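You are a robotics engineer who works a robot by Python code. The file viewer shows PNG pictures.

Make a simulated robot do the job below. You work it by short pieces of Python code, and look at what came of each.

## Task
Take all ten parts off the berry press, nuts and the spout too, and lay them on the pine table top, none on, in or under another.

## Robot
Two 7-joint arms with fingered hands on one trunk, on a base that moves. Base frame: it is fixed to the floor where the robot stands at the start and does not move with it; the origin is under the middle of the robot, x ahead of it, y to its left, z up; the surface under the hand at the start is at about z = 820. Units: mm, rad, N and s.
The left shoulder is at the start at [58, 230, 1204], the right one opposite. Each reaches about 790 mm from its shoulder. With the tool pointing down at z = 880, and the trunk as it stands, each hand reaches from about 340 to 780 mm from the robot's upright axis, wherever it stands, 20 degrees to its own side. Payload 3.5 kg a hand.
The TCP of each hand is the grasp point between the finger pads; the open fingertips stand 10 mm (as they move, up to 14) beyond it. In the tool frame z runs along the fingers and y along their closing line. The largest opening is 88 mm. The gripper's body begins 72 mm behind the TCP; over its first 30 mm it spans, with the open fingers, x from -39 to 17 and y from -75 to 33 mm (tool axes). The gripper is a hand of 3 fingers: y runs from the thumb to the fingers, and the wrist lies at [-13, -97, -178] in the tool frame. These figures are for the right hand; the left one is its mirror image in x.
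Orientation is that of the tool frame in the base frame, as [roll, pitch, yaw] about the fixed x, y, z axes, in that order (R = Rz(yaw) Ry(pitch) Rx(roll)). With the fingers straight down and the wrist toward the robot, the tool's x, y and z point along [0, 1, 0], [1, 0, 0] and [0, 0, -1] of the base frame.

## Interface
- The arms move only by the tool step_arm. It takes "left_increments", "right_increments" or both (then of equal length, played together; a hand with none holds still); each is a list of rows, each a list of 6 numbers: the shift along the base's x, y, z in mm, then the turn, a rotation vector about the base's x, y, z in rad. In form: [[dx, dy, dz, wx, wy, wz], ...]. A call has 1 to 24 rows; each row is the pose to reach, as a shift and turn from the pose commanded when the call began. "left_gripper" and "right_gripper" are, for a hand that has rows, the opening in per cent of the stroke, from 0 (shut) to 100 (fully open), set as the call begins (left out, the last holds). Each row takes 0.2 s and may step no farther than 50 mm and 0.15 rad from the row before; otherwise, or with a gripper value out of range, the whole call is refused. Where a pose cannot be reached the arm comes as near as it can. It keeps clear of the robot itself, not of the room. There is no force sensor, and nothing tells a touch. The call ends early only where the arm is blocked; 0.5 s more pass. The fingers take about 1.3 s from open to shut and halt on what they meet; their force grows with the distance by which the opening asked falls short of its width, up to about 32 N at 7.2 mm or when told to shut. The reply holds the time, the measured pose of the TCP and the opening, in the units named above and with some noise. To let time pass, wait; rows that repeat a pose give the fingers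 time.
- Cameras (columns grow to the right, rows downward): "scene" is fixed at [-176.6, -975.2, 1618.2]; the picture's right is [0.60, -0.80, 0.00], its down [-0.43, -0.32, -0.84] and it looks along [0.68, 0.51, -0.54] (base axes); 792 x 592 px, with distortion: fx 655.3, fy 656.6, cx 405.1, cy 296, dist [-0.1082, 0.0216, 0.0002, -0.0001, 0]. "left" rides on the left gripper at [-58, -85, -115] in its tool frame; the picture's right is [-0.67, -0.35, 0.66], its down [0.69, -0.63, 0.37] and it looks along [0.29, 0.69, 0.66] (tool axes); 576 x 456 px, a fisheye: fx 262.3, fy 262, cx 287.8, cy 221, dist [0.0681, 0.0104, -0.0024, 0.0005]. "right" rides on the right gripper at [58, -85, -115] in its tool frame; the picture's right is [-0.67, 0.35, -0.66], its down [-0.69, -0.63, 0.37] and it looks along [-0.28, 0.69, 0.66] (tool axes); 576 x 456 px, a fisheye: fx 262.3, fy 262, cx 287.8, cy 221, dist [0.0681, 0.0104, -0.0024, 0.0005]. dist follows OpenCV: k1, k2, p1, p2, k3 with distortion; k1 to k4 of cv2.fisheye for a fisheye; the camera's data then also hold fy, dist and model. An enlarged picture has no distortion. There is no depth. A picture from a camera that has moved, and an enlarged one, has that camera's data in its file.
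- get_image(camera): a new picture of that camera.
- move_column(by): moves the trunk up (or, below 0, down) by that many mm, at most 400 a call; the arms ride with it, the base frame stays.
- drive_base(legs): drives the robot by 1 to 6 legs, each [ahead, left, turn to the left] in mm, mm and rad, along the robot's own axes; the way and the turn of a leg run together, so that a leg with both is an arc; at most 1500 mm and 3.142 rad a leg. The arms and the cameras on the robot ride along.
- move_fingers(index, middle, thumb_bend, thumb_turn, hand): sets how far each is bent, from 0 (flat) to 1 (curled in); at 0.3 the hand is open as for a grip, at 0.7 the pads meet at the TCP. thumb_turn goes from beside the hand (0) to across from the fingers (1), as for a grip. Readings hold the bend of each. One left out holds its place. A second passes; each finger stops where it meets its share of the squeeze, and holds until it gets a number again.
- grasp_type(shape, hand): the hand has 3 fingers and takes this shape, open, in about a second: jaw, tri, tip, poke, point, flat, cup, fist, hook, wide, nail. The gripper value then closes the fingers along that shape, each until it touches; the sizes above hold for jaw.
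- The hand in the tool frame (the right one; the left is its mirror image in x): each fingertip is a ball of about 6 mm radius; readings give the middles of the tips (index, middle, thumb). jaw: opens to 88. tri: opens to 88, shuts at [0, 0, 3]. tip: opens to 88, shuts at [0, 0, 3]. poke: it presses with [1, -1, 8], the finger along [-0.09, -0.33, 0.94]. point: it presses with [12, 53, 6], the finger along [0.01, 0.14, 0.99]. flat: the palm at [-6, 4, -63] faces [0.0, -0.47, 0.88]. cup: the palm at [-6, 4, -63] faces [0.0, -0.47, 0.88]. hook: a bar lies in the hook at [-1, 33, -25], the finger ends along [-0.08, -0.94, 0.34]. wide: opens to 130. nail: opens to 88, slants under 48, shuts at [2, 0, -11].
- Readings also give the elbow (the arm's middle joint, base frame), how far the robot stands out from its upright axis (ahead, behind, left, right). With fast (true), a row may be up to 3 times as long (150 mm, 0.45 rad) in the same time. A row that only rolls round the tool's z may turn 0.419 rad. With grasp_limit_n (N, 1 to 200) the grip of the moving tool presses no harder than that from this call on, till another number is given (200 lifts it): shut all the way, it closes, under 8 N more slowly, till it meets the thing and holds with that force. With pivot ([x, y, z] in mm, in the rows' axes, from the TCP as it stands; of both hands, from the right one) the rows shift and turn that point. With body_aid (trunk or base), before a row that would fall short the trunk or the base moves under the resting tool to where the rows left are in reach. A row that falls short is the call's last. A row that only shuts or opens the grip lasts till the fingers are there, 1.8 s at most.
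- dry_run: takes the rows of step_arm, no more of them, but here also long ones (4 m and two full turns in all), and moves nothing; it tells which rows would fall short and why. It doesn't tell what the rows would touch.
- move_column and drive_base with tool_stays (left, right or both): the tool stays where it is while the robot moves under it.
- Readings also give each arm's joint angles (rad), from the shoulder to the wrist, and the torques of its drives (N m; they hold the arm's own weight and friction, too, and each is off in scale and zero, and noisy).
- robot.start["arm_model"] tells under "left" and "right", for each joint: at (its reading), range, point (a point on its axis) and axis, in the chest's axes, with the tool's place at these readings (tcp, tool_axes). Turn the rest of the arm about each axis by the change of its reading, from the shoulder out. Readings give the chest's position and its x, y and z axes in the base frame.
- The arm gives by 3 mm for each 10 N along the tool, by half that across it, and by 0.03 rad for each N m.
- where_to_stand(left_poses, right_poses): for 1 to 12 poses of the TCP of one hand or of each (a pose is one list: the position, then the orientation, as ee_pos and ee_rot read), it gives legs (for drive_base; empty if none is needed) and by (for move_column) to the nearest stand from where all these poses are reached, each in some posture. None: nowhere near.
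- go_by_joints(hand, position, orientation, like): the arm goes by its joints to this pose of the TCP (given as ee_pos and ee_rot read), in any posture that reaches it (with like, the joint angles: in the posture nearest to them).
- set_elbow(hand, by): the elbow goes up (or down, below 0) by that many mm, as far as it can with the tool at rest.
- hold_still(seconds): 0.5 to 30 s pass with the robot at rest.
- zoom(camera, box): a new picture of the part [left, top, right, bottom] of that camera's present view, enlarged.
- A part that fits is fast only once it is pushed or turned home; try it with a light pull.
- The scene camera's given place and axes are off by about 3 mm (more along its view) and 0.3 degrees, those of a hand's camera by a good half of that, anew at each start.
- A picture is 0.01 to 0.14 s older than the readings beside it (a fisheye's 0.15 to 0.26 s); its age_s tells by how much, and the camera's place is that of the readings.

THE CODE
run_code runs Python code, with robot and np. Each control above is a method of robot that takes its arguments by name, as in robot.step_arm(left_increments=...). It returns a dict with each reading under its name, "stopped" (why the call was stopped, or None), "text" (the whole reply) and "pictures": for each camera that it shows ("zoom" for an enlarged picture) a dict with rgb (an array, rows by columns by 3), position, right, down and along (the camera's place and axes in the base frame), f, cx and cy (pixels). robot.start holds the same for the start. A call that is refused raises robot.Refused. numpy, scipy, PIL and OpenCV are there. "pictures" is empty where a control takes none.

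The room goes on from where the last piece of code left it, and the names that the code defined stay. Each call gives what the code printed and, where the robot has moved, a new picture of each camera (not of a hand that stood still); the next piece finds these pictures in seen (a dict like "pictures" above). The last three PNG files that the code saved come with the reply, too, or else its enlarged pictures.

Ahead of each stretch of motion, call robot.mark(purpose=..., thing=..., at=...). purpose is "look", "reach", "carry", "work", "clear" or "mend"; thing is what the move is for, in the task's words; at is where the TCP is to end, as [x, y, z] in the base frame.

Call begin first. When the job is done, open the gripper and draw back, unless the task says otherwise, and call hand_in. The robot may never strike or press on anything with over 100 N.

Request:
begin()

```text
The code runs in /workdir/runs/start0.
time: 0.0
left_ee_pos: [398.3, -78.6, 1313.9]
left_ee_rot: [-3.139, 0.0, 1.571]
left_grip_width: 87.7
left_shape: jaw
left_bend: [0.3, 0.3, 0.3, 0.97]
left_fingertips: [[-5.3, 49.5, 2.4], [8.6, 50.3, 3.1], [-0.2, -49.5, 0.9]]
left_joint angles: [2.564, 0.597, -1.445, 1.457, -1.929, 1.918, -2.351]
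left_joint torques: [10.24, 4.32, 4.36, -4.74, -0.52, -0.41, 0.06]
left_elbow: [244.6, 210.6, 1439.8]
right_ee_pos: [310.6, -466.5, 1312.9]
right_ee_rot: [-3.139, 0.0, 1.57]
right_grip_width: 87.5
right_shape: jaw
right_bend: [0.3, 0.3, 0.3, 0.97]
right_fingertips: [[5.6, 49.1, 2.2], [-8.9, 50.1, 3.2], [0.2, -50.3, 1.1]]
right_joint angles: [2.374, 0.384, 1.349, 1.796, 0.346, 2.621, 0.356]
right_joint torques: [7.72, -1.9, -5.61, -3.8, 0.23, 0.25, -0.05]
right_elbow: [289.9, -218.7, 1402.8]
trunk travel left (down, up): [-250.0, 205.0]
robot x, y, heading: [0.2, -0.6, 0.003]
stands out: [462.0, 230.0, 294.0, 535.0]
chest position: [7.0, -1.4, 1174.1]
chest axes: [[0.9935, 0.0001, -0.1141], [0.0, 1.0, 0.0011], [0.1141, -0.0011, 0.9935]]
at 0 s; pictures: scene, right, left
```

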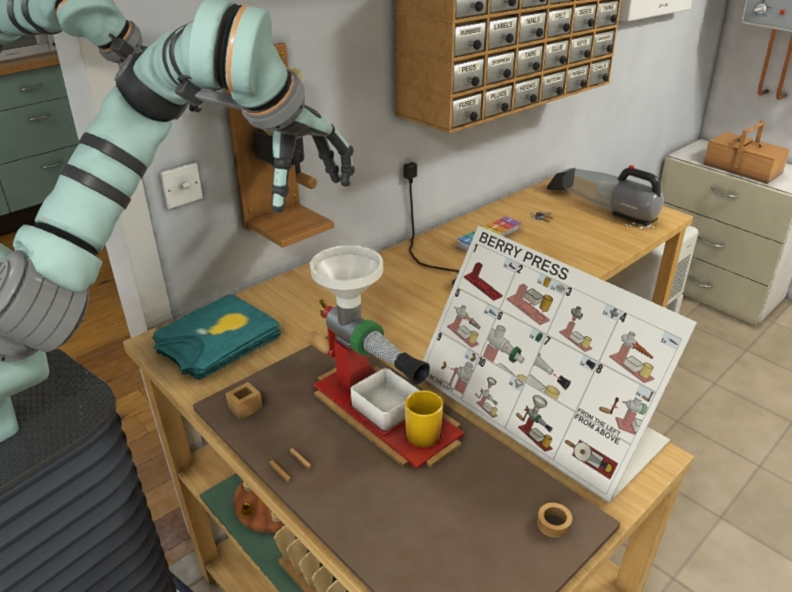

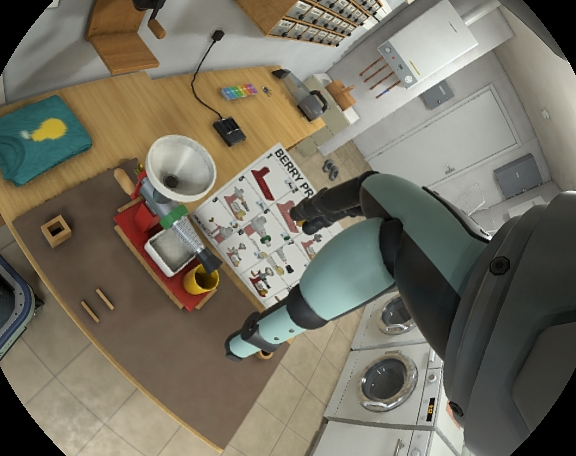

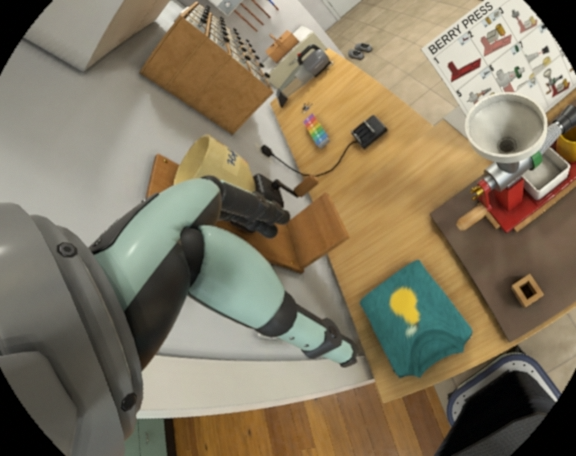

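```python
from PIL import Image
import json
def save(pic,name,scale=1):
    im=Image.fromarray(np.asarray(pic['rgb']).astype(np.uint8))
    if scale!=1: im=im.resize((int(im.width*scale),int(im.height*scale)),Image.LANCZOS)
    im.save(name)
z=robot.zoom(camera='scene',box=[410,215,710,505])
save(z['pictures']['zoom'],'sheet.png')
print({k:v for k,v in z['pictures']['zoom'].items() if k!='rgb'}, z['pictures']['zoom']['rgb'].shape)
z=robot.zoom(camera='scene',box=[290,235,480,480])
save(z['pictures']['zoom'],'press.png')
print(robot.start.keys())
print(robot.start['arm_model'])
```

```text
{'position': array([-176.6, -975.2, 1618.2]), 'right': array([ 0.5992, -0.8006,  0.    ]), 'down': array([-0.4291, -0.3212, -0.8443]), 'along': array([ 0.6759,  0.5059, -0.5359]), 'f': 1288.2, 'cx': 80.7, 'cy': 163.0, 'age_s': 0.12} (588, 792, 3)
dict_keys(['stopped', 'text', 'time', 'left_ee_pos', 'left_ee_rot', 'left_grip_width', 'left_shape', 'left_bend', 'left_fingertips', 'left_joint angles', 'left_joint torques', 'left_elbow', 'right_ee_pos', 'right_ee_rot', 'right_grip_width', 'right_shape', 'right_bend', 'right_fingertips', 'right_joint angles', 'right_joint torques', 'right_elbow', 'trunk travel left (down, up)', 'robot x, y, heading', 'stands out', 'chest position', 'chest axes', 'pictures', 'arm_model'])
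{'left': {'at': [2.56406, 0.59673, -1.44496, 1.45648, -1.92772, 1.91881, -2.35131], 'range': [[-1.15192, 2.96706], [-0.40143, 2.56563], [-2.56563, 2.56563], [0.03491, 2.51327], [-2.86234, 2.86234], [-2.86234, 2.86234], [-3.00197, 3.00197]], 'point': [[37.0, 174.3, 0.8], [47.8, 230.9, 35.7], [94.8, 234.8, 112.8], [205.9, 215.1, 293.1], [230.9, 129.4, 328.1], [252.7, -62.5, 350.6], [290.6, -62.5, 310.8]], 'axis': [[0.0006, -0.9557, -0.2945], [-0.8391, -0.1607, 0.5197], [-0.52, -0.0435, -0.8531], [0.8525, 0.0356, -0.5215], [-0.112, 0.987, -0.1157], [0.1002, 0.6103, 0.7858], [-0.69, 0.001, 0.7238]], 'slides': [False, False, False, False, False, False, False], 'tcp': [369.4, -75.4, 185.2], 'tool_axes': [[0.0, 1.0, -0.0013], [0.9933, 0.0001, 0.1155], [0.1155, -0.0013, -0.9933]]}, 'right': {'at': [2.37295, 0.3845, 1.34949, 1.79664, 0.34523, 2.62131, 0.35622], 'range': [[-1.15192, 2.96706], [-0.40143, 2.56563], [-2.56563, 2.56563], [0.03491, 2.51327], [-2.86234, 2.86234], [-2.86234, 2.86234], [-3.00197, 3.00197]], 'point': [[37.0, -171.8, 1.1], [50.7, -229.0, 33.9], [113.1, -217.1, 98.1], [252.5, -215.3, 258.9], [237.2, -300.4, 300.4], [166.2, -476.8, 340.8], [204.1, -477.0, 301.0]], 'axis': [[-0.0008, -0.955, 0.2965], [0.7205, -0.2062, -0.6621], [0.6909, 0.1318, 0.7108], [0.6899, -0.414, -0.5938], [-0.3652, -0.9073, 0.2083], [0.5626, -0.8126, -0.152], [0.6899, -0.0025, -0.7239]], 'slides': [False, False, False, False, False, False, False], 'tcp': [282.9, -464.6, 175.3], 'tool_axes': [[0.0013, 1.0, -0.0022], [0.9933, -0.001, 0.1153], [0.1153, -0.0023, -0.9933]]}}
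at 0 s; pictures: sheet.png, press.png
```

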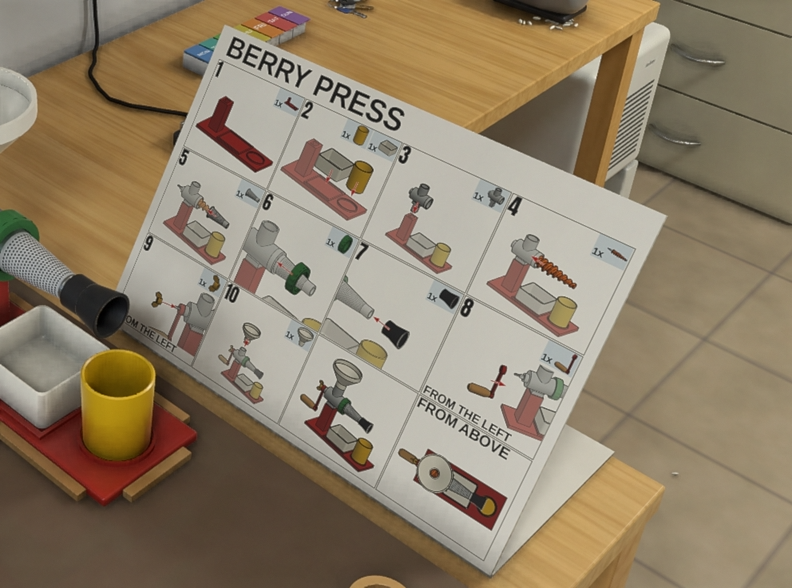

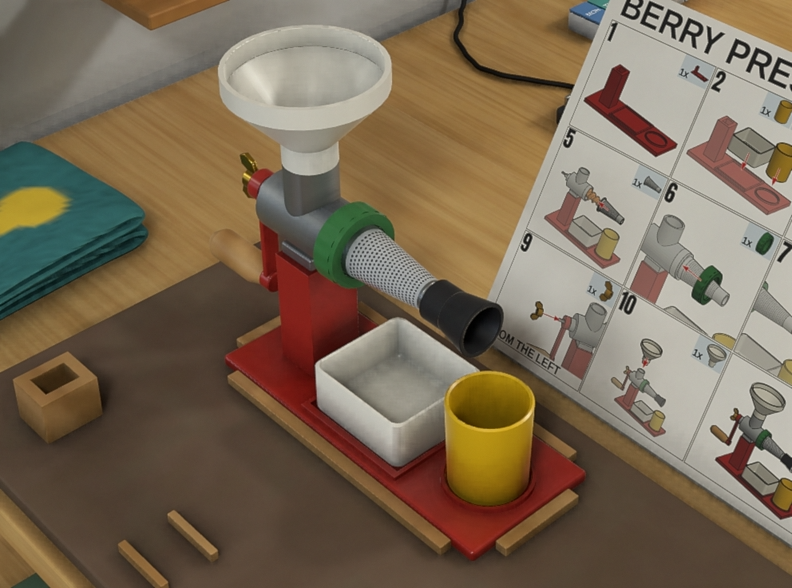

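```python
z=robot.zoom(camera='scene',box=[450,245,580,345]); save(z['pictures']['zoom'],'s1.png',1.5)
z=robot.zoom(camera='scene',box=[550,280,690,385]); save(z['pictures']['zoom'],'s2.png',1.5)
z=robot.zoom(camera='scene',box=[425,315,555,425]); save(z['pictures']['zoom'],'s3.png',1.5)
```

```text
at 0 s; pictures: s1.png, s2.png, s3.png
```

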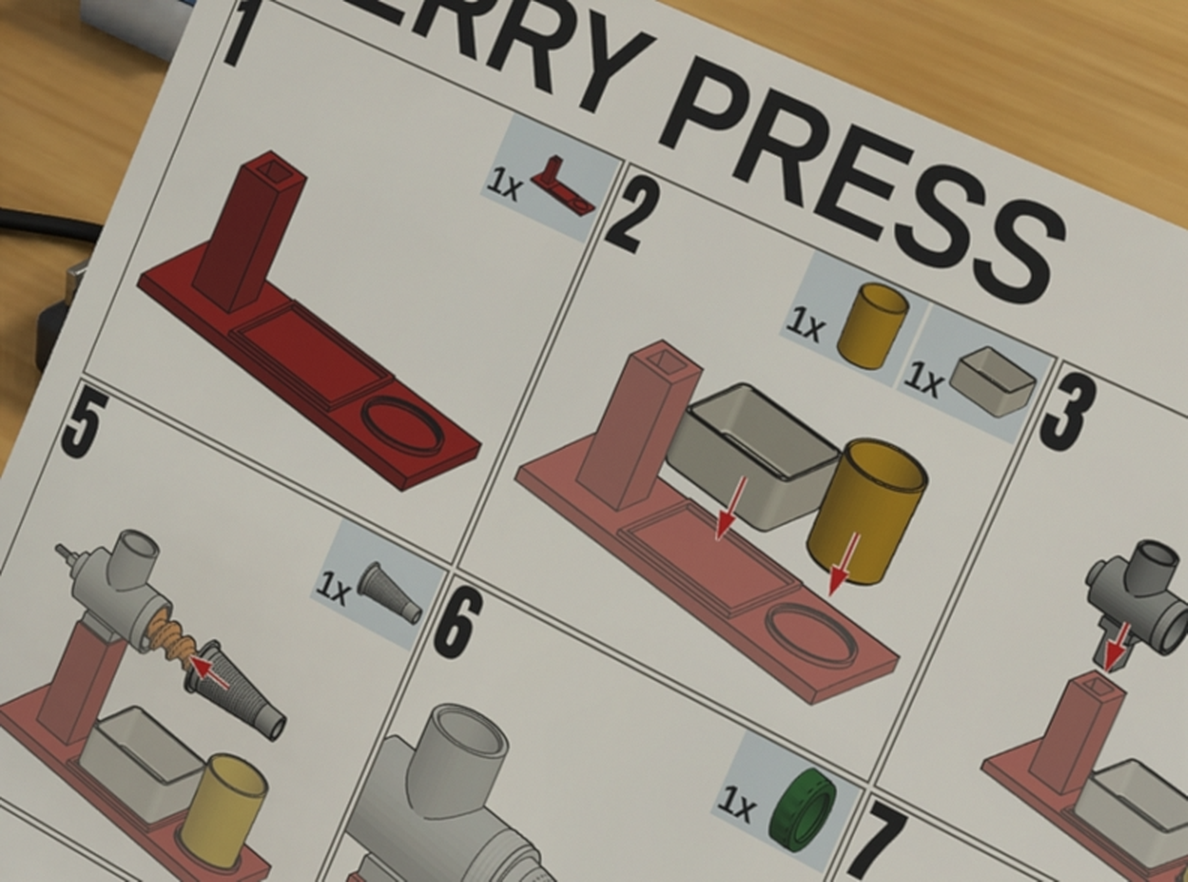

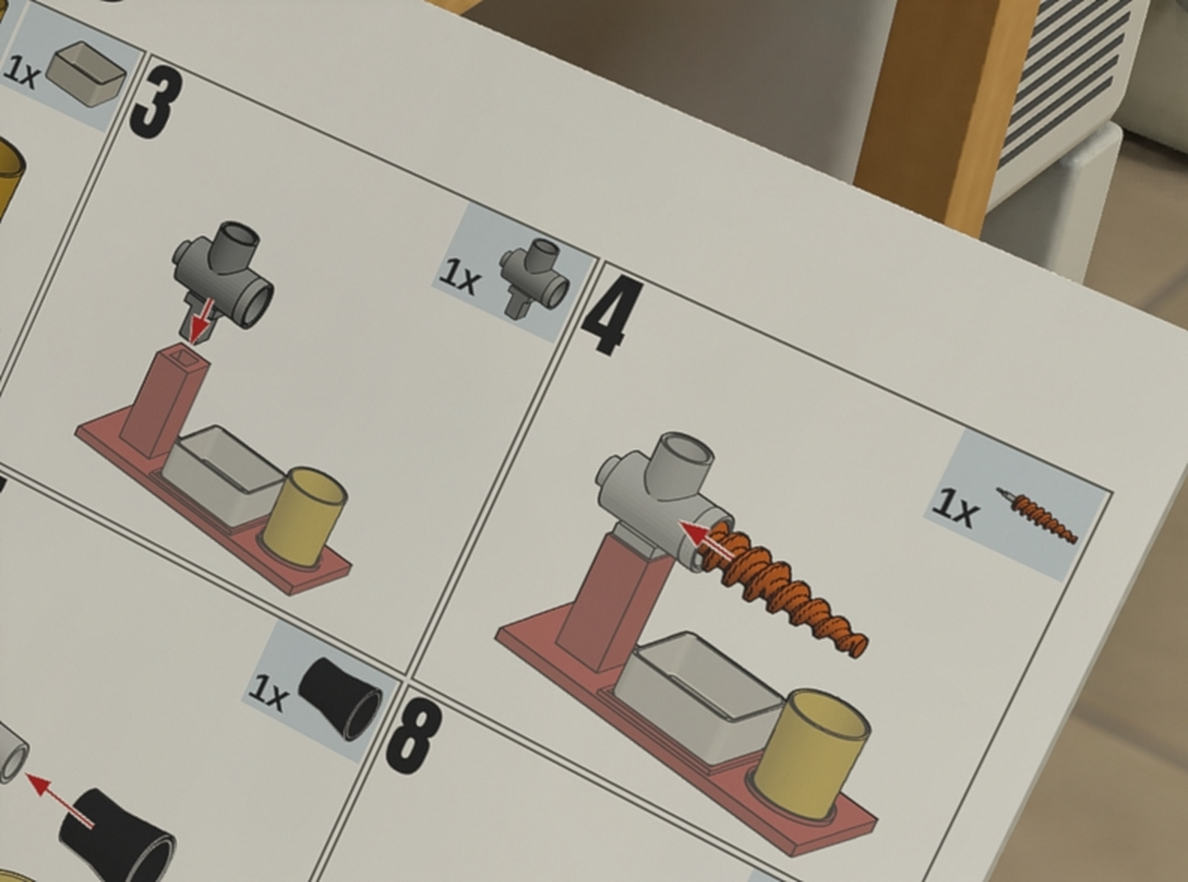

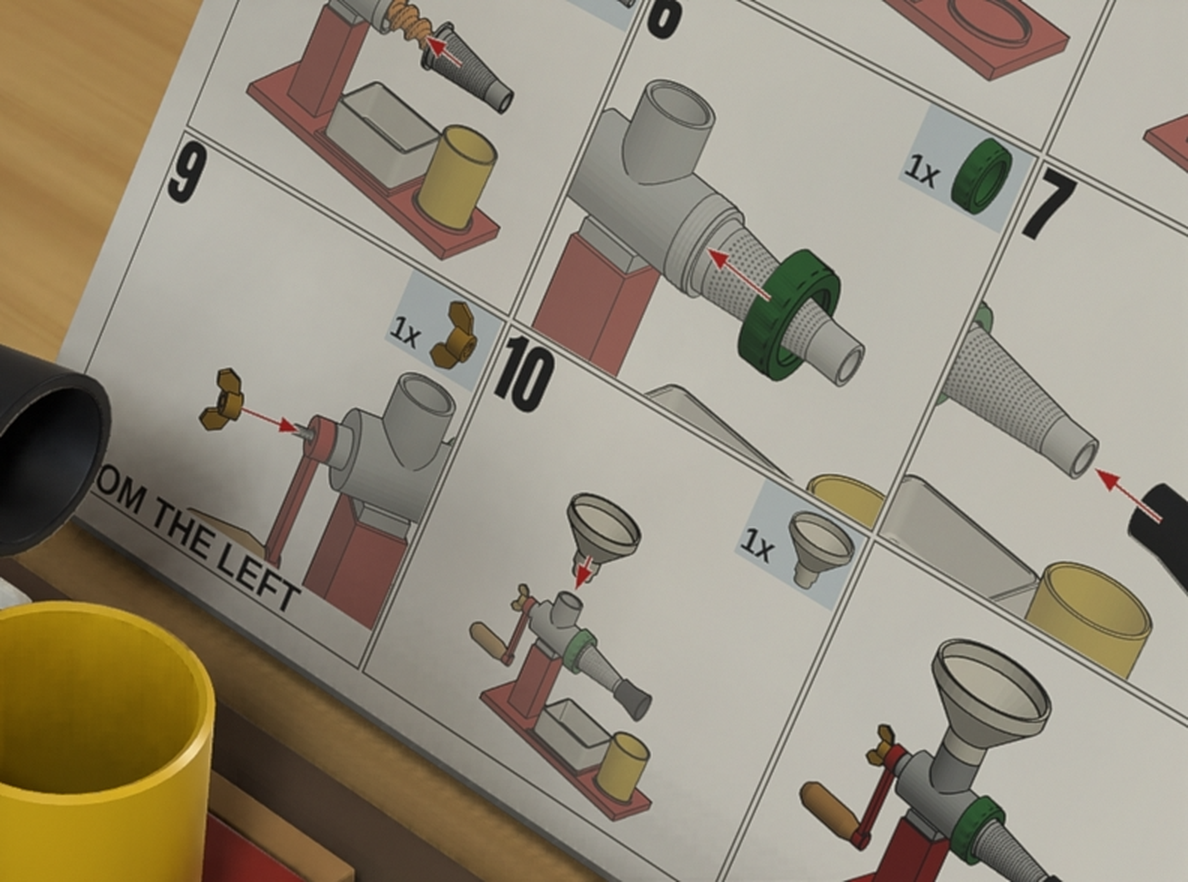

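```python
z=robot.zoom(camera='scene',box=[520,345,670,490]); save(z['pictures']['zoom'],'s4.png',1.5)
z=robot.zoom(camera='scene',box=[300,280,400,370]); save(z['pictures']['zoom'],'s5.png',1.5)
z=robot.zoom(camera='scene',box=[345,310,445,400]); save(z['pictures']['zoom'],'s6.png',1.5)
```

```text
at 0 s; pictures: s4.png, s5.png, s6.png
```

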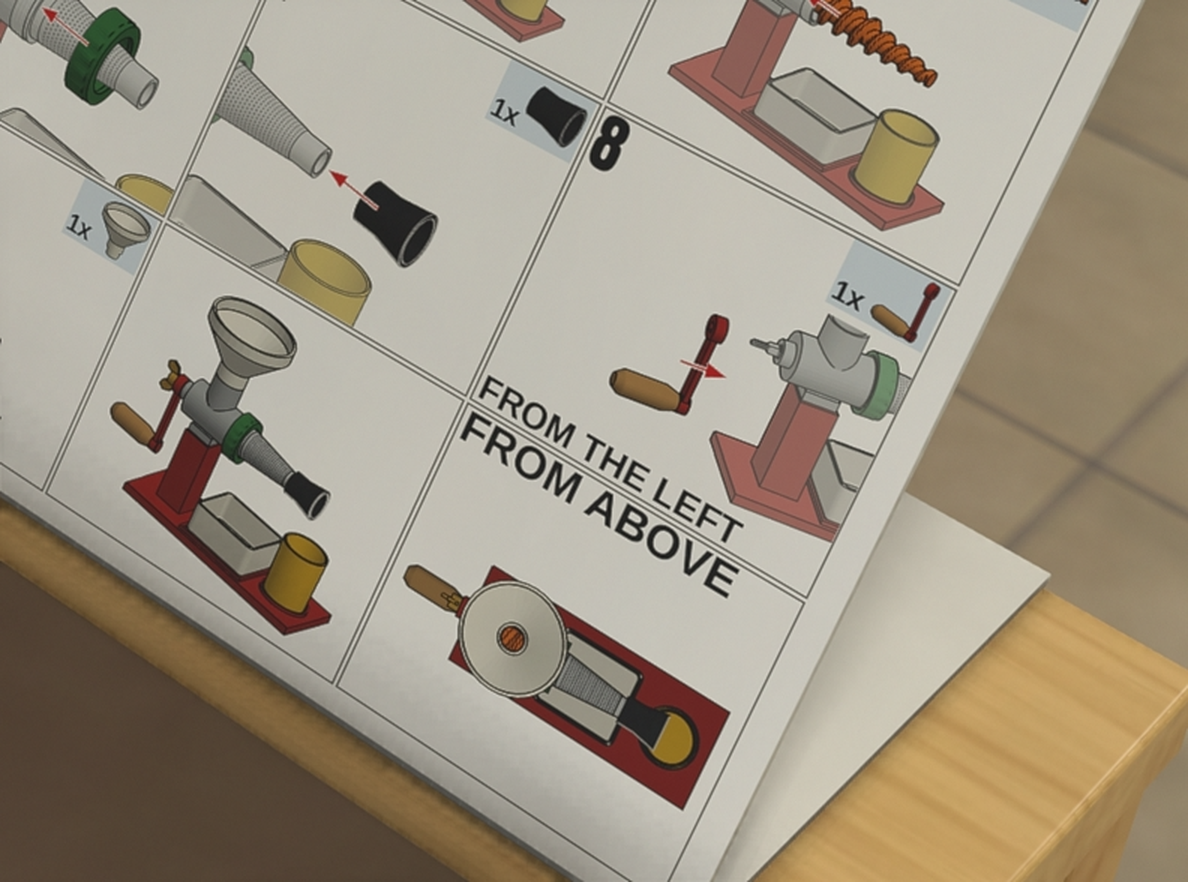

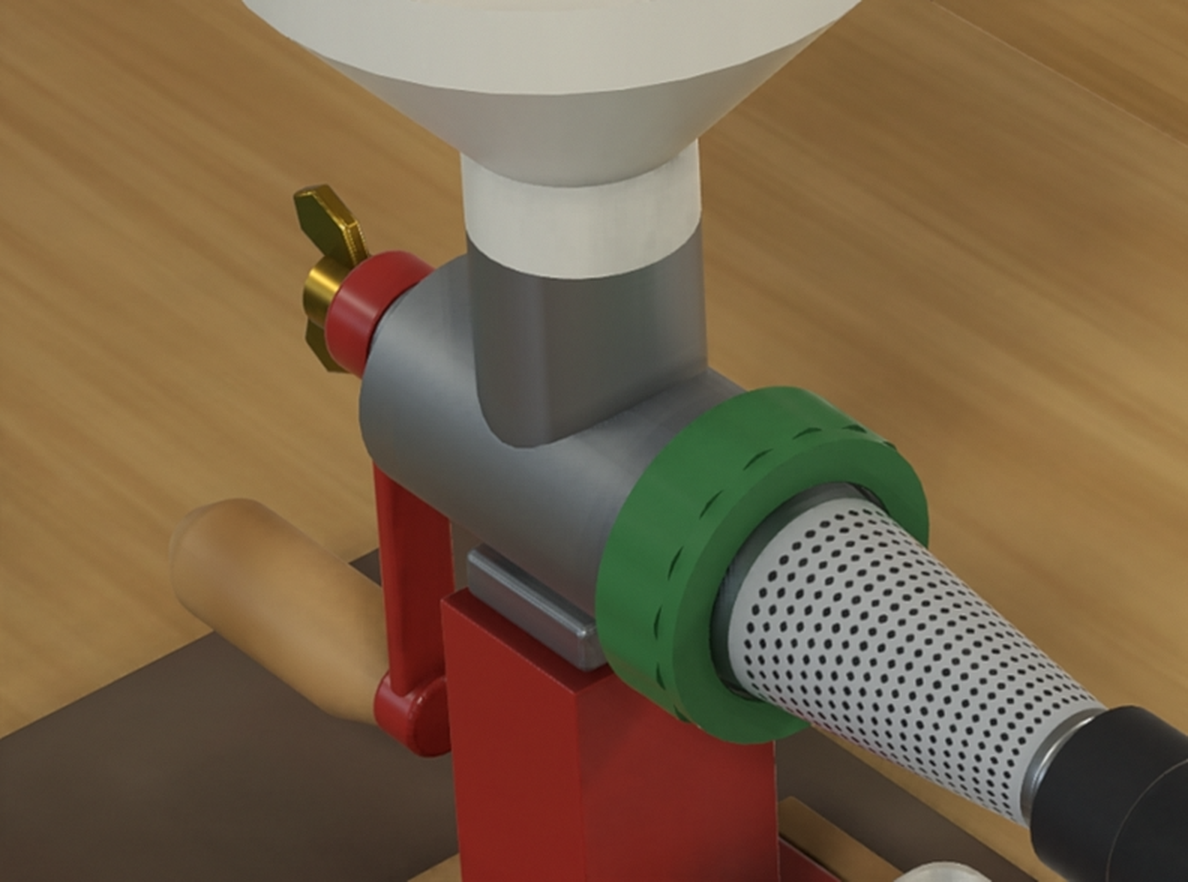

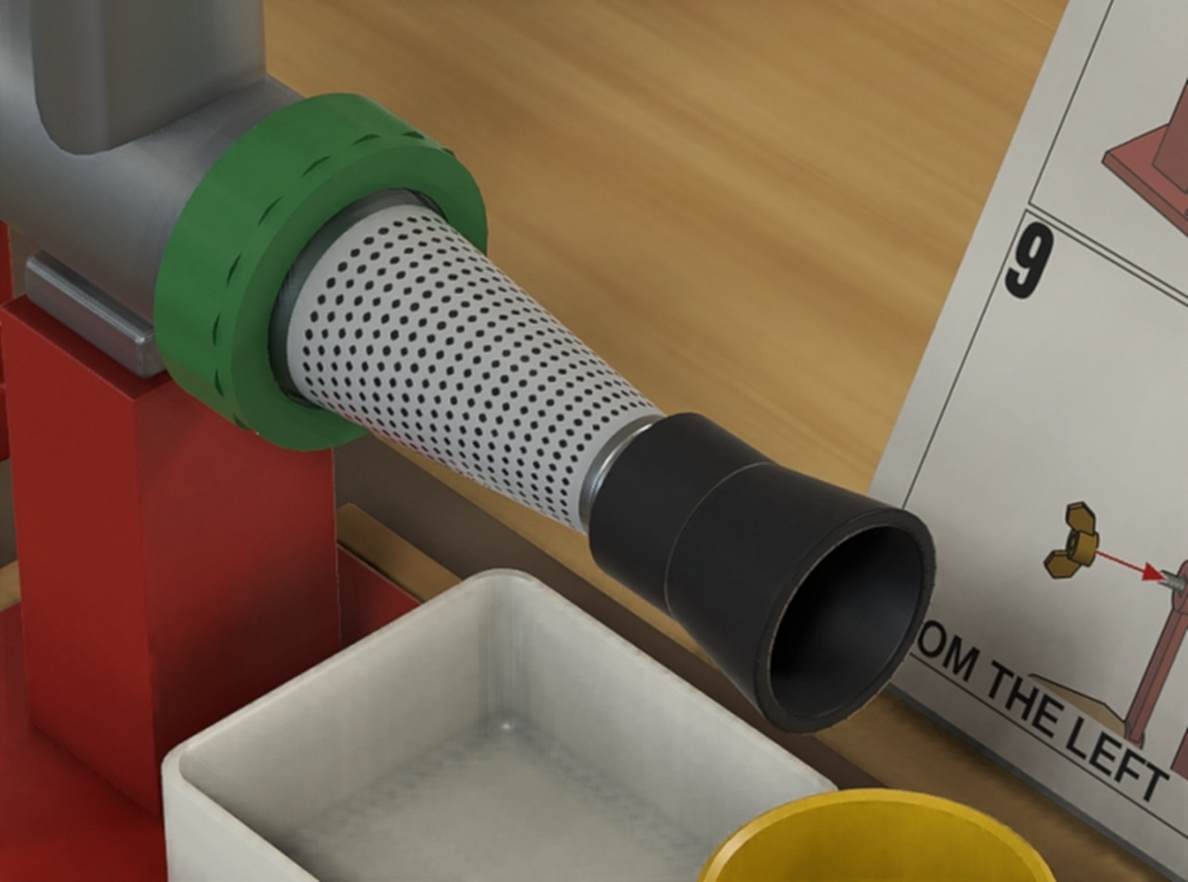

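```python
import cv2
from scipy.spatial.transform import Rotation as Rot
P0=robot.start['pictures']
for k,v in P0.items(): print(k,{a:b for a,b in v.items() if a!='rgb'})
def proj(pic,X):
    X=np.atleast_2d(np.asarray(X,float))
    d=X-np.asarray(pic['position'])
    x=d@np.asarray(pic['right']); y=d@np.asarray(pic['down']); z=d@np.asarray(pic['along'])
    fx=pic['f']; fy=pic.get('fy',fx); dist=pic.get('dist',None); model=pic.get('model','')
    if dist is None: u=x/z; v=y/z
    elif len(dist)==4:
        r=np.hypot(x,y); th=np.arctan2(r,z); k=dist
        td=th*(1+k[0]*th**2+k[1]*th**4+k[2]*th**6+k[3]*th**8)
        u=td*x/np.maximum(r,1e-9); v=td*y/np.maximum(r,1e-9)
    else:
        a=x/z;b=y/z;r2=a*a+b*b;k1,k2,p1,p2,k3=dist
        rad=1+k1*r2+k2*r2**2+k3*r2**3
        u=a*rad+2*p1*a*b+p2*(r2+2*a*a); v=b*rad+p1*(r2+2*b*b)+2*p2*a*b
    return np.stack([pic['cx']+fx*u,pic['cy']+fy*v],-1)
def ray(pic,uv):
    fx=pic['f']; fy=pic.get('fy',fx); dist=pic.get('dist',None)
    u=(uv[0]-pic['cx'])/fx; v=(uv[1]-pic['cy'])/fy
    if dist is None: d=np.array([u,v,1.])
    elif len(dist)==4:
        td=np.hypot(u,v); th=td; k=dist
        for _ in range(30): th=td/(1+k[0]*th**2+k[1]*th**4+k[2]*th**6+k[3]*th**8)
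        d=np.array([np.sin(th)*u/td,np.sin(th)*v/td,np.cos(th)])
    else:
        p=cv2.undistortPoints(np.array([[[u,v]]]),np.eye(3),np.array(dist,float))[0,0]
        d=np.array([p[0],p[1],1.])
    d=d[0]*np.asarray(pic['right'])+d[1]*np.asarray(pic['down'])+d[2]*np.asarray(pic['along'])
    return np.asarray(pic['position'],float),d/np.linalg.norm(d)
def hit(pic,uv,val,ax=2):
    o,d=ray(pic,uv); return o+d*(val-o[ax])/d[ax]
def tri(*obs):
    A=np.zeros((3,3));b=np.zeros(3);R=[]
    for pic,uv in obs:
        o,d=ray(pic,uv);M=np.eye(3)-np.outer(d,d);A+=M;b+=M@o;R.append((o,M))
    X=np.linalg.solve(A,b)
    return X,[round(float(np.linalg.norm(M@(X-o))),1) for o,M in R]
def ortho(pic,z,xr,yr,s,name=None,grid=50):
    # picture: up = +x, left = +y
    xs=np.arange(xr[1],xr[0],-1/s); ys=np.arange(yr[1],yr[0],-1/s)
    XX,YY=np.meshgrid(xs,ys,indexing='ij')
    uv=proj(pic,np.stack([XX.ravel(),YY.ravel(),np.full(XX.size,z)],-1)).reshape(len(xs),len(ys),2).astype(np.float32)
    im=cv2.remap(np.ascontiguousarray(pic['rgb']).astype(np.uint8),uv[...,0],uv[...,1],cv2.INTER_CUBIC)
    if grid:
        ov=im.copy()
        for x in range(int(np.ceil(xr[0]/grid))*grid,int(xr[1])+1,grid):
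            r=int(round((xr[1]-x)*s)); cv2.line(ov,(0,r),(im.shape[1],r),(0,255,255),1)
        for y in range(int(np.ceil(yr[0]/grid))*grid,int(yr[1])+1,grid):
            c=int(round((yr[1]-y)*s)); cv2.line(ov,(c,0),(c,im.shape[0]),(0,255,255),1)
        im=cv2.addWeighted(ov,0.35,im,0.65,0)
        for x in range(int(np.ceil(xr[0]/grid))*grid,int(xr[1])+1,grid):
            r=int(round((xr[1]-x)*s)); cv2.putText(im,str(x),(2,r-2),0,0.4,(255,255,255),1)
        for y in range(int(np.ceil(yr[0]/grid))*grid,int(yr[1])+1,grid):
            c=int(round((yr[1]-y)*s)); cv2.putText(im,str(y),(c+2,12),0,0.35,(255,255,255),1)
    if name: Image.fromarray(im).save(name)
    return im
for c in ['scene','right','left']:
    ortho(P0[c],820,(150,1350),(-850,400),0.85,'o_'+c+'.png',grid=100)
```

```text
scene {'position': array([-176.6, -975.2, 1618.2]), 'right': array([ 0.5992, -0.8006,  0.    ]), 'down': array([-0.4291, -0.3212, -0.8443]), 'along': array([ 0.6759,  0.5059, -0.5359]), 'f': 655.3, 'cx': 405.1, 'cy': 296.0, 'fy': 656.6, 'dist': array([-1.082e-01,  2.160e-02,  2.000e-04, -1.000e-04,  0.000e+00]), 'model': 'radial', 'age_s': 0.12}
right {'position': array([ 226.3, -409.5, 1427.9]), 'right': array([ 0.3469, -0.6699,  0.6564]), 'down': array([-0.6311, -0.6846, -0.365 ]), 'along': array([ 0.6938, -0.2876, -0.6602]), 'f': 262.3, 'cx': 287.8, 'cy': 221.0, 'fy': 262.0, 'dist': array([ 0.0681,  0.0104, -0.0024,  0.0005]), 'model': 'fisheye', 'age_s': 0.194}
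left {'position': array([ 313.1, -136.5, 1428.4]), 'right': array([-0.3496, -0.6699, -0.655 ]), 'down': array([-0.6302,  0.6855, -0.3647]), 'along': array([ 0.6933,  0.2854, -0.6617]), 'f': 262.3, 'cx': 287.8, 'cy': 221.0, 'fy': 262.0, 'dist': array([ 0.0681,  0.0104, -0.0024,  0.0005]), 'model': 'fisheye', 'age_s': 0.168}
at 0 s; pictures: o_scene.png, o_right.png, o_left.png
```

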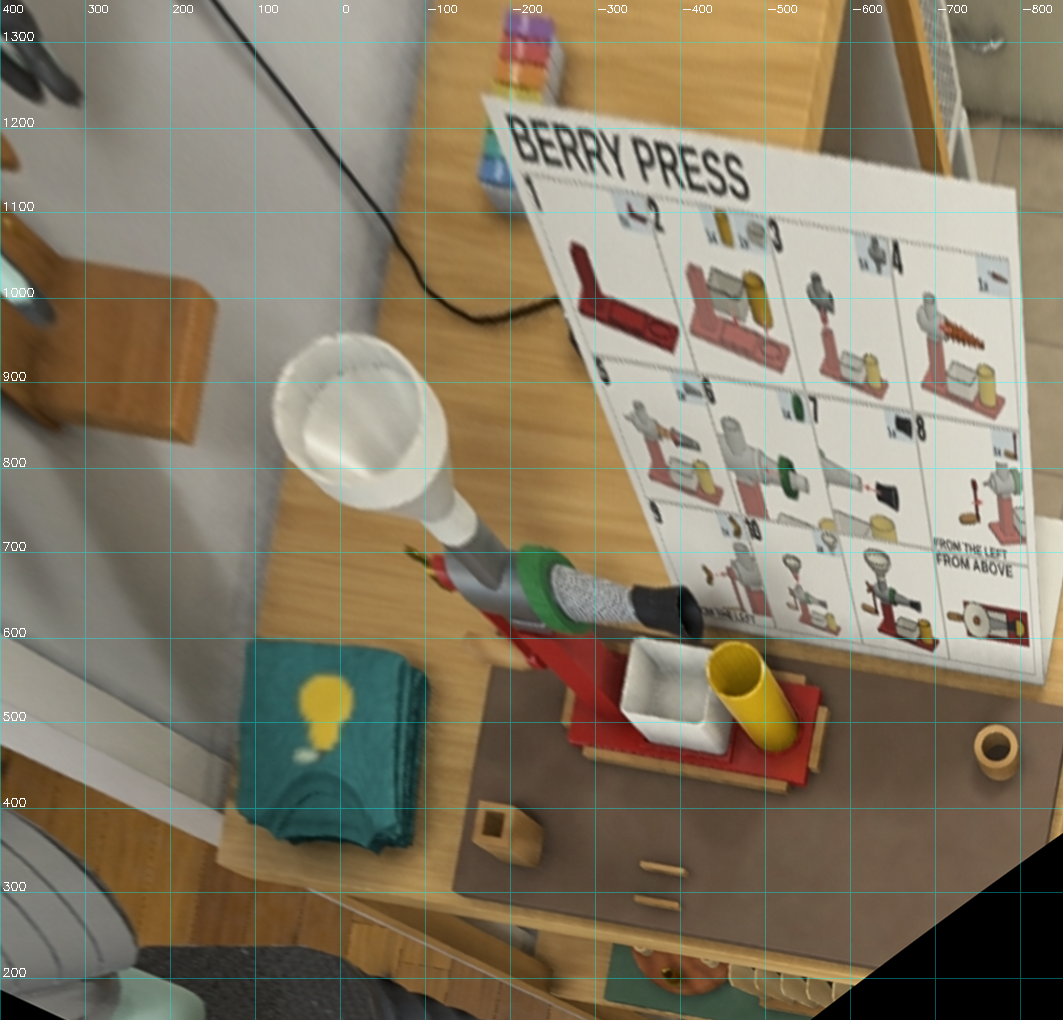

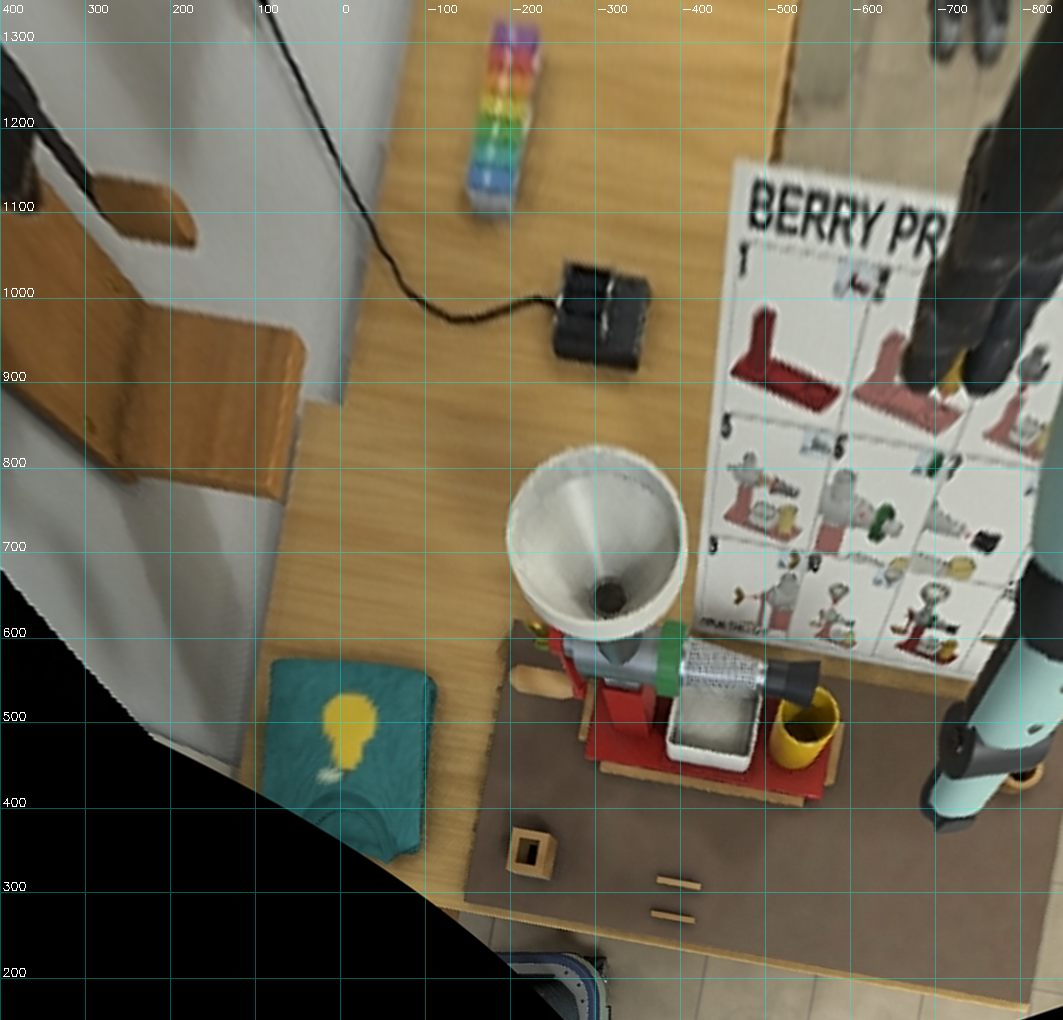

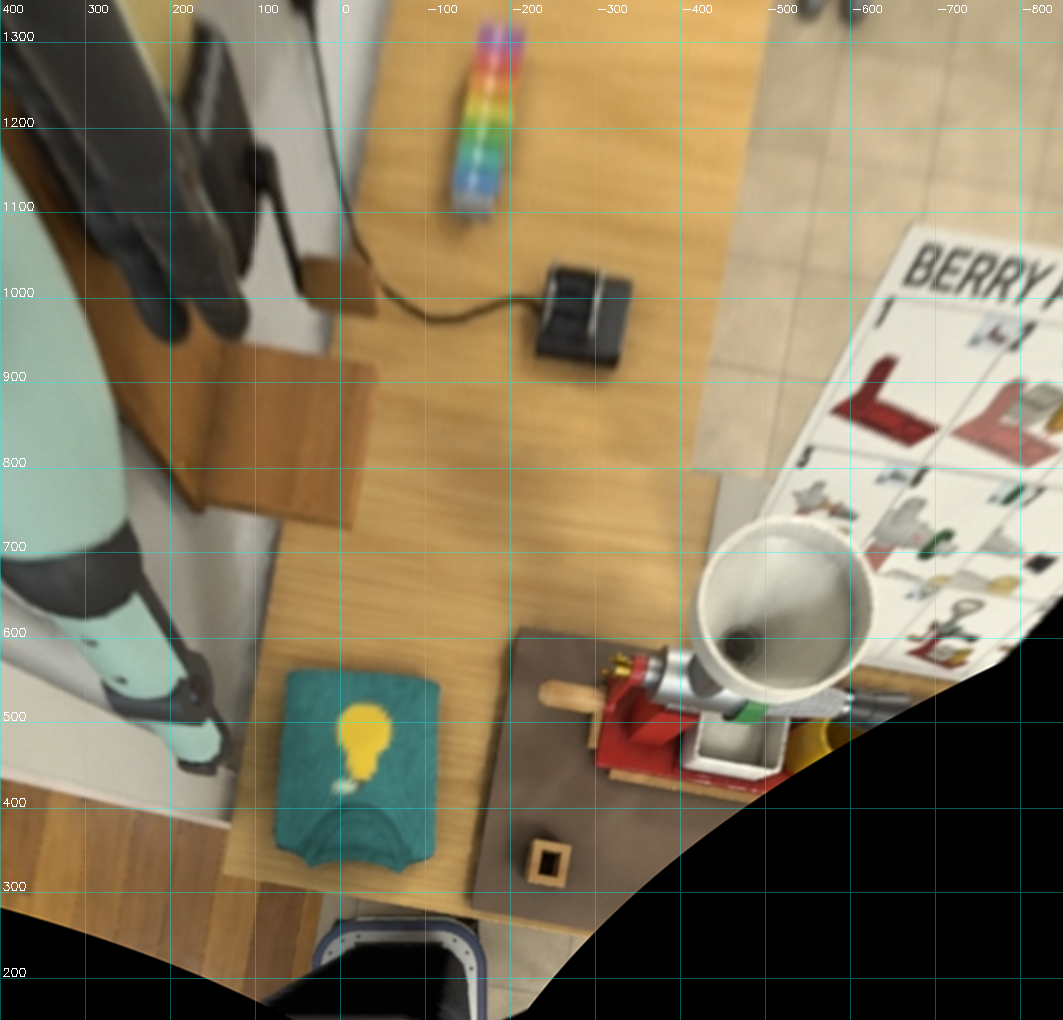

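```python
def Z(cam,box,name,scale=1):
    z=robot.zoom(camera=cam,box=box)['pictures']['zoom']; save(z,name,scale); return z
zr1=Z('right',[95,125,245,320],'a.png',2)
zl1=Z('left',[425,85,575,245],'b.png',2)
zs1=Z('scene',[120,280,380,500],'c.png',1.5)
print(zr1['rgb'].shape,zl1['rgb'].shape,zs1['rgb'].shape)
```

```text
(576, 576, 3) (576, 576, 3) (588, 792, 3)
at 0 s; pictures: a.png, b.png, c.png
```

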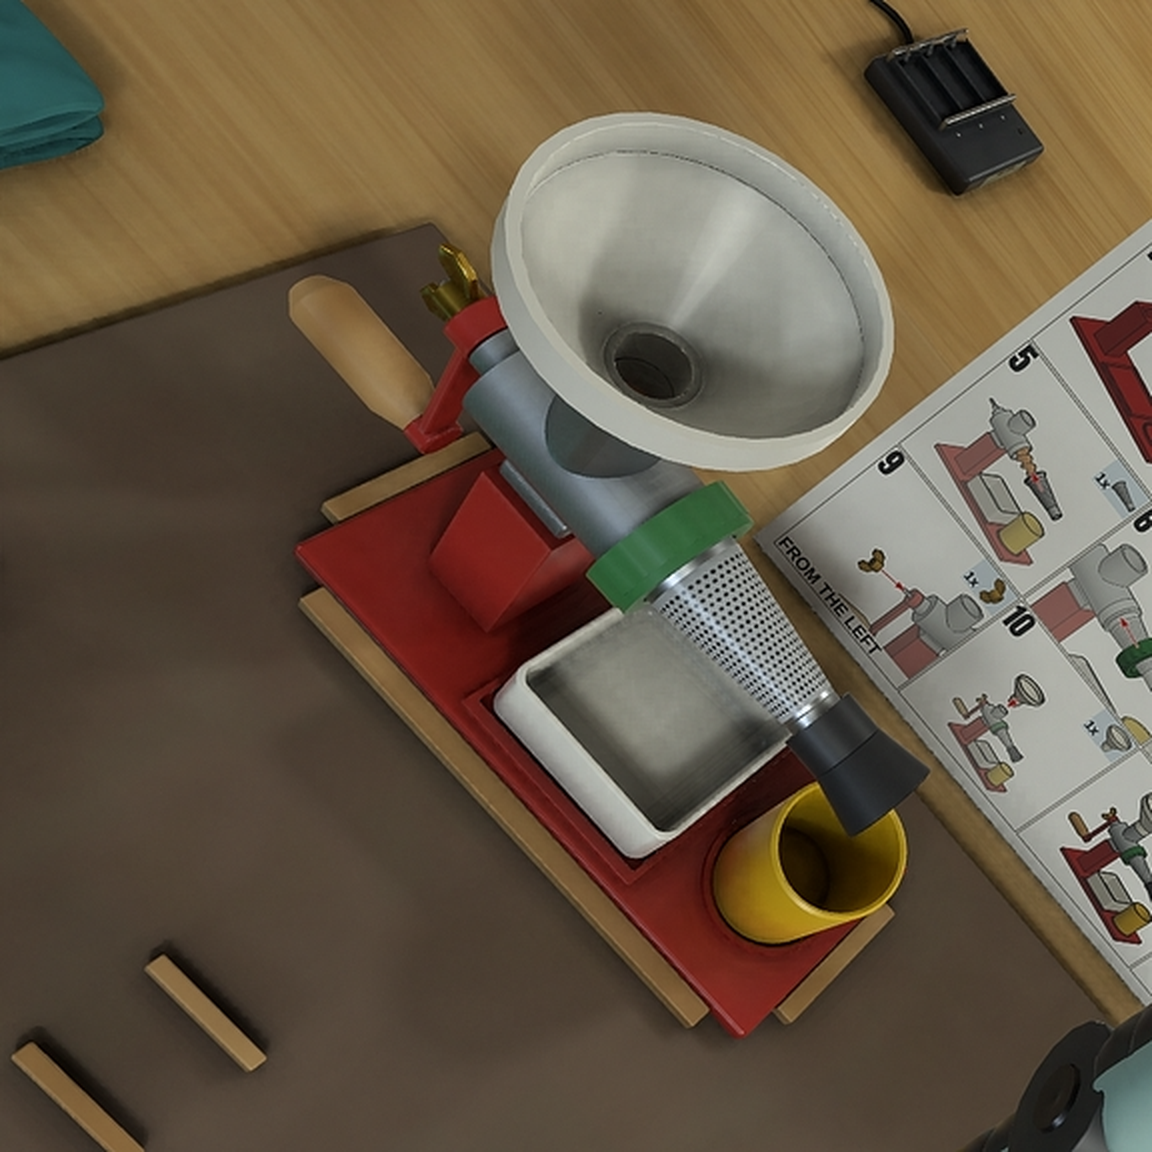

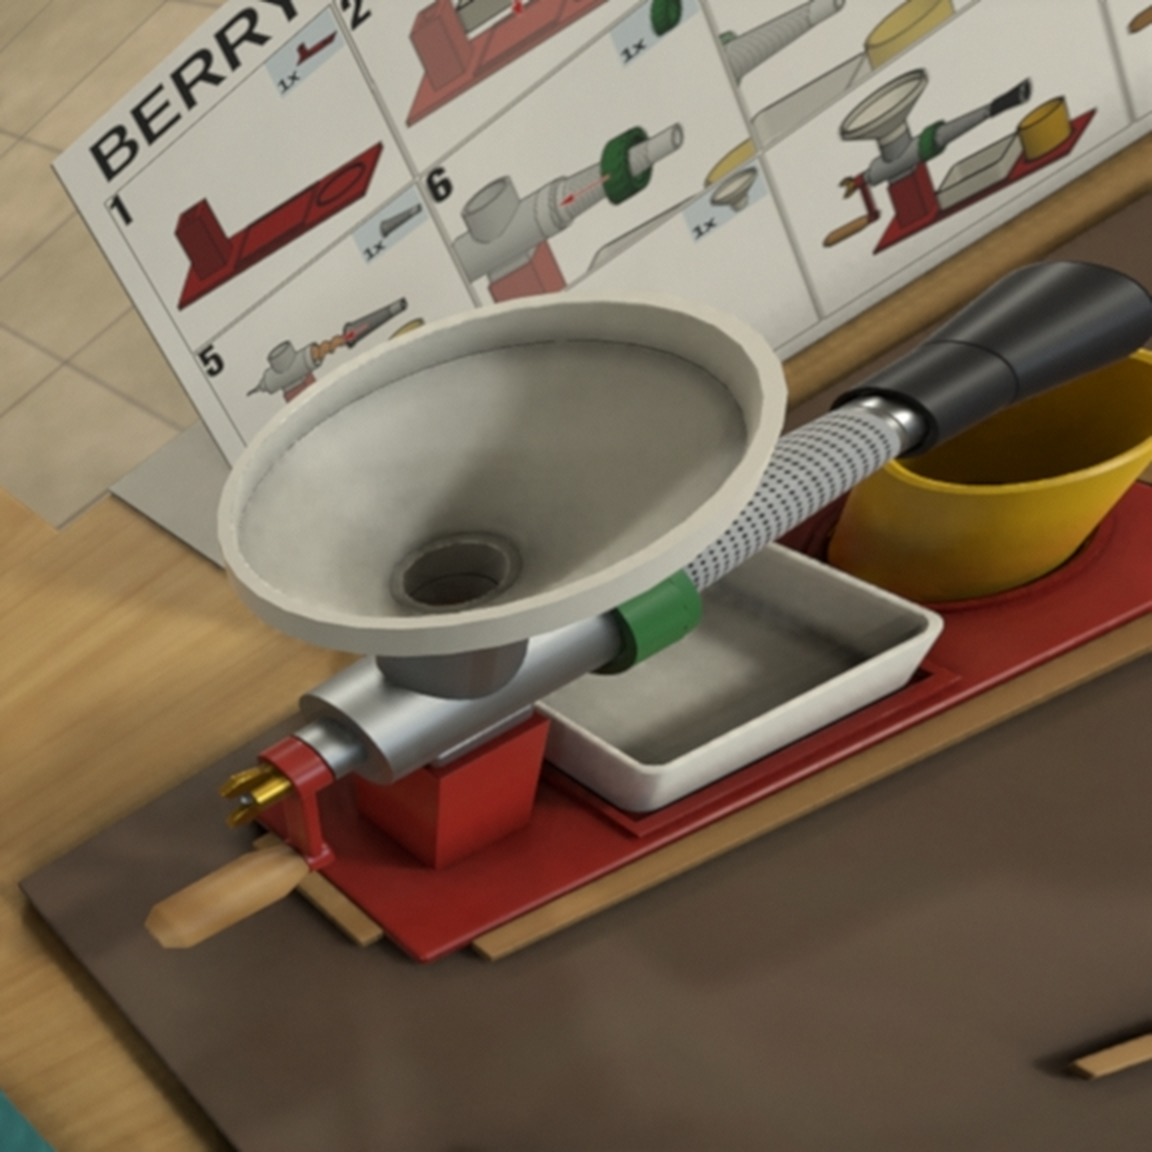

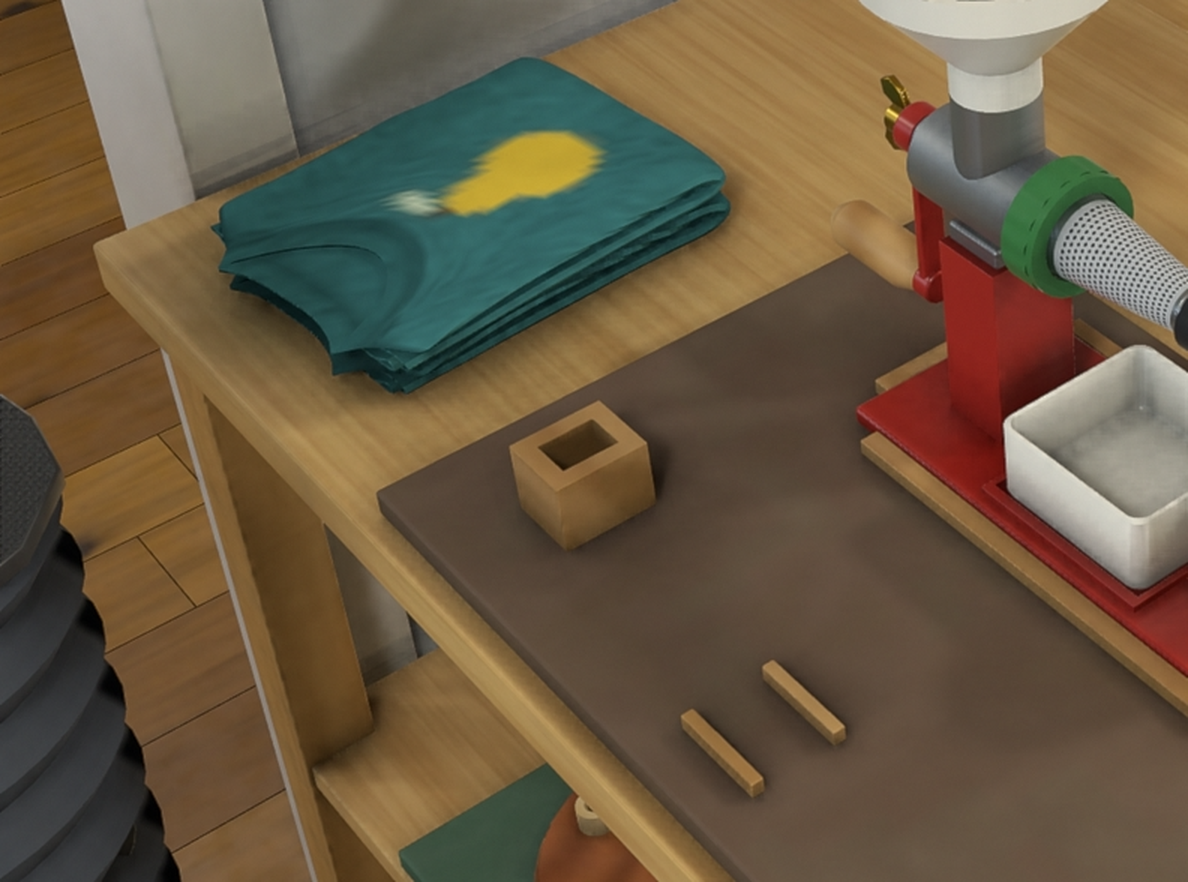

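```python
def U(p,s): return ((p[0]+.5)/s-.5,(p[1]+.5)/s-.5)
np.set_printoptions(precision=1,suppress=True)
r=lambda *p:(zr1,U(p,2)); l=lambda *p:(zl1,U(p,2)); s=lambda *p:(zs1,U(p,1.5))
print('base FL',tri(r(297,548),l(425,961),s(858,409)), tri(r(297,548),s(858,409)),tri(l(425,961),s(858,409)))
print('col FL top',tri(r(484,473),l(438,769),s(941,241)))
print('col FR top',tri(r(551,549),l(548,717),s(997,277)))
print('col FL bot',tri(r(430,565),l(436,867),s(951,406)))
print('mat BL',tri(r(435,224),l(20,886)))
print('strip',tri(r(146,968),l(1092,1075),s(763,667)))
print('handle end',tri(r(305,290),l(160,932),s(842,220)))
print('wing top',tri(r(447,247),l(224,790),s(887,78)))
zs2=Z('scene',[380,360,700,592],'a.png',1.5)
zr2=Z('right',[0,80,150,260],'b.png',2)
zl2=Z('left',[340,200,560,410],'c.png',2)
```

```text
base FL (array([ 448.5, -295.2,  849.6]), [1.0, 6.3, 5.4]) (array([ 450.1, -297.5,  852.4]), [2.2, 2.2]) (array([ 448.1, -294.8,  849.6]), [5.9, 5.9])
col FL top (array([ 476.3, -331.1,  945.7]), [1.2, 2.8, 3.9])
col FR top (array([ 470. , -366.7,  944.7]), [0.8, 5.2, 5.9])
col FL bot (array([ 475.4, -330.9,  852. ]), [1.2, 4.8, 3.8])
mat BL (array([ 608.5, -210.7,  833.3]), [5.0, 5.0])
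strip (array([ 309.1, -375.2,  848.2]), [0.5, 4.6, 4.4])
handle end (array([ 513.7, -228.5,  891.2]), [0.2, 4.3, 4.1])
wing top (array([ 508.1, -271.5,  990.5]), [0.7, 5.8, 5.8])
at 0 s; pictures: a.png, b.png, c.png
```

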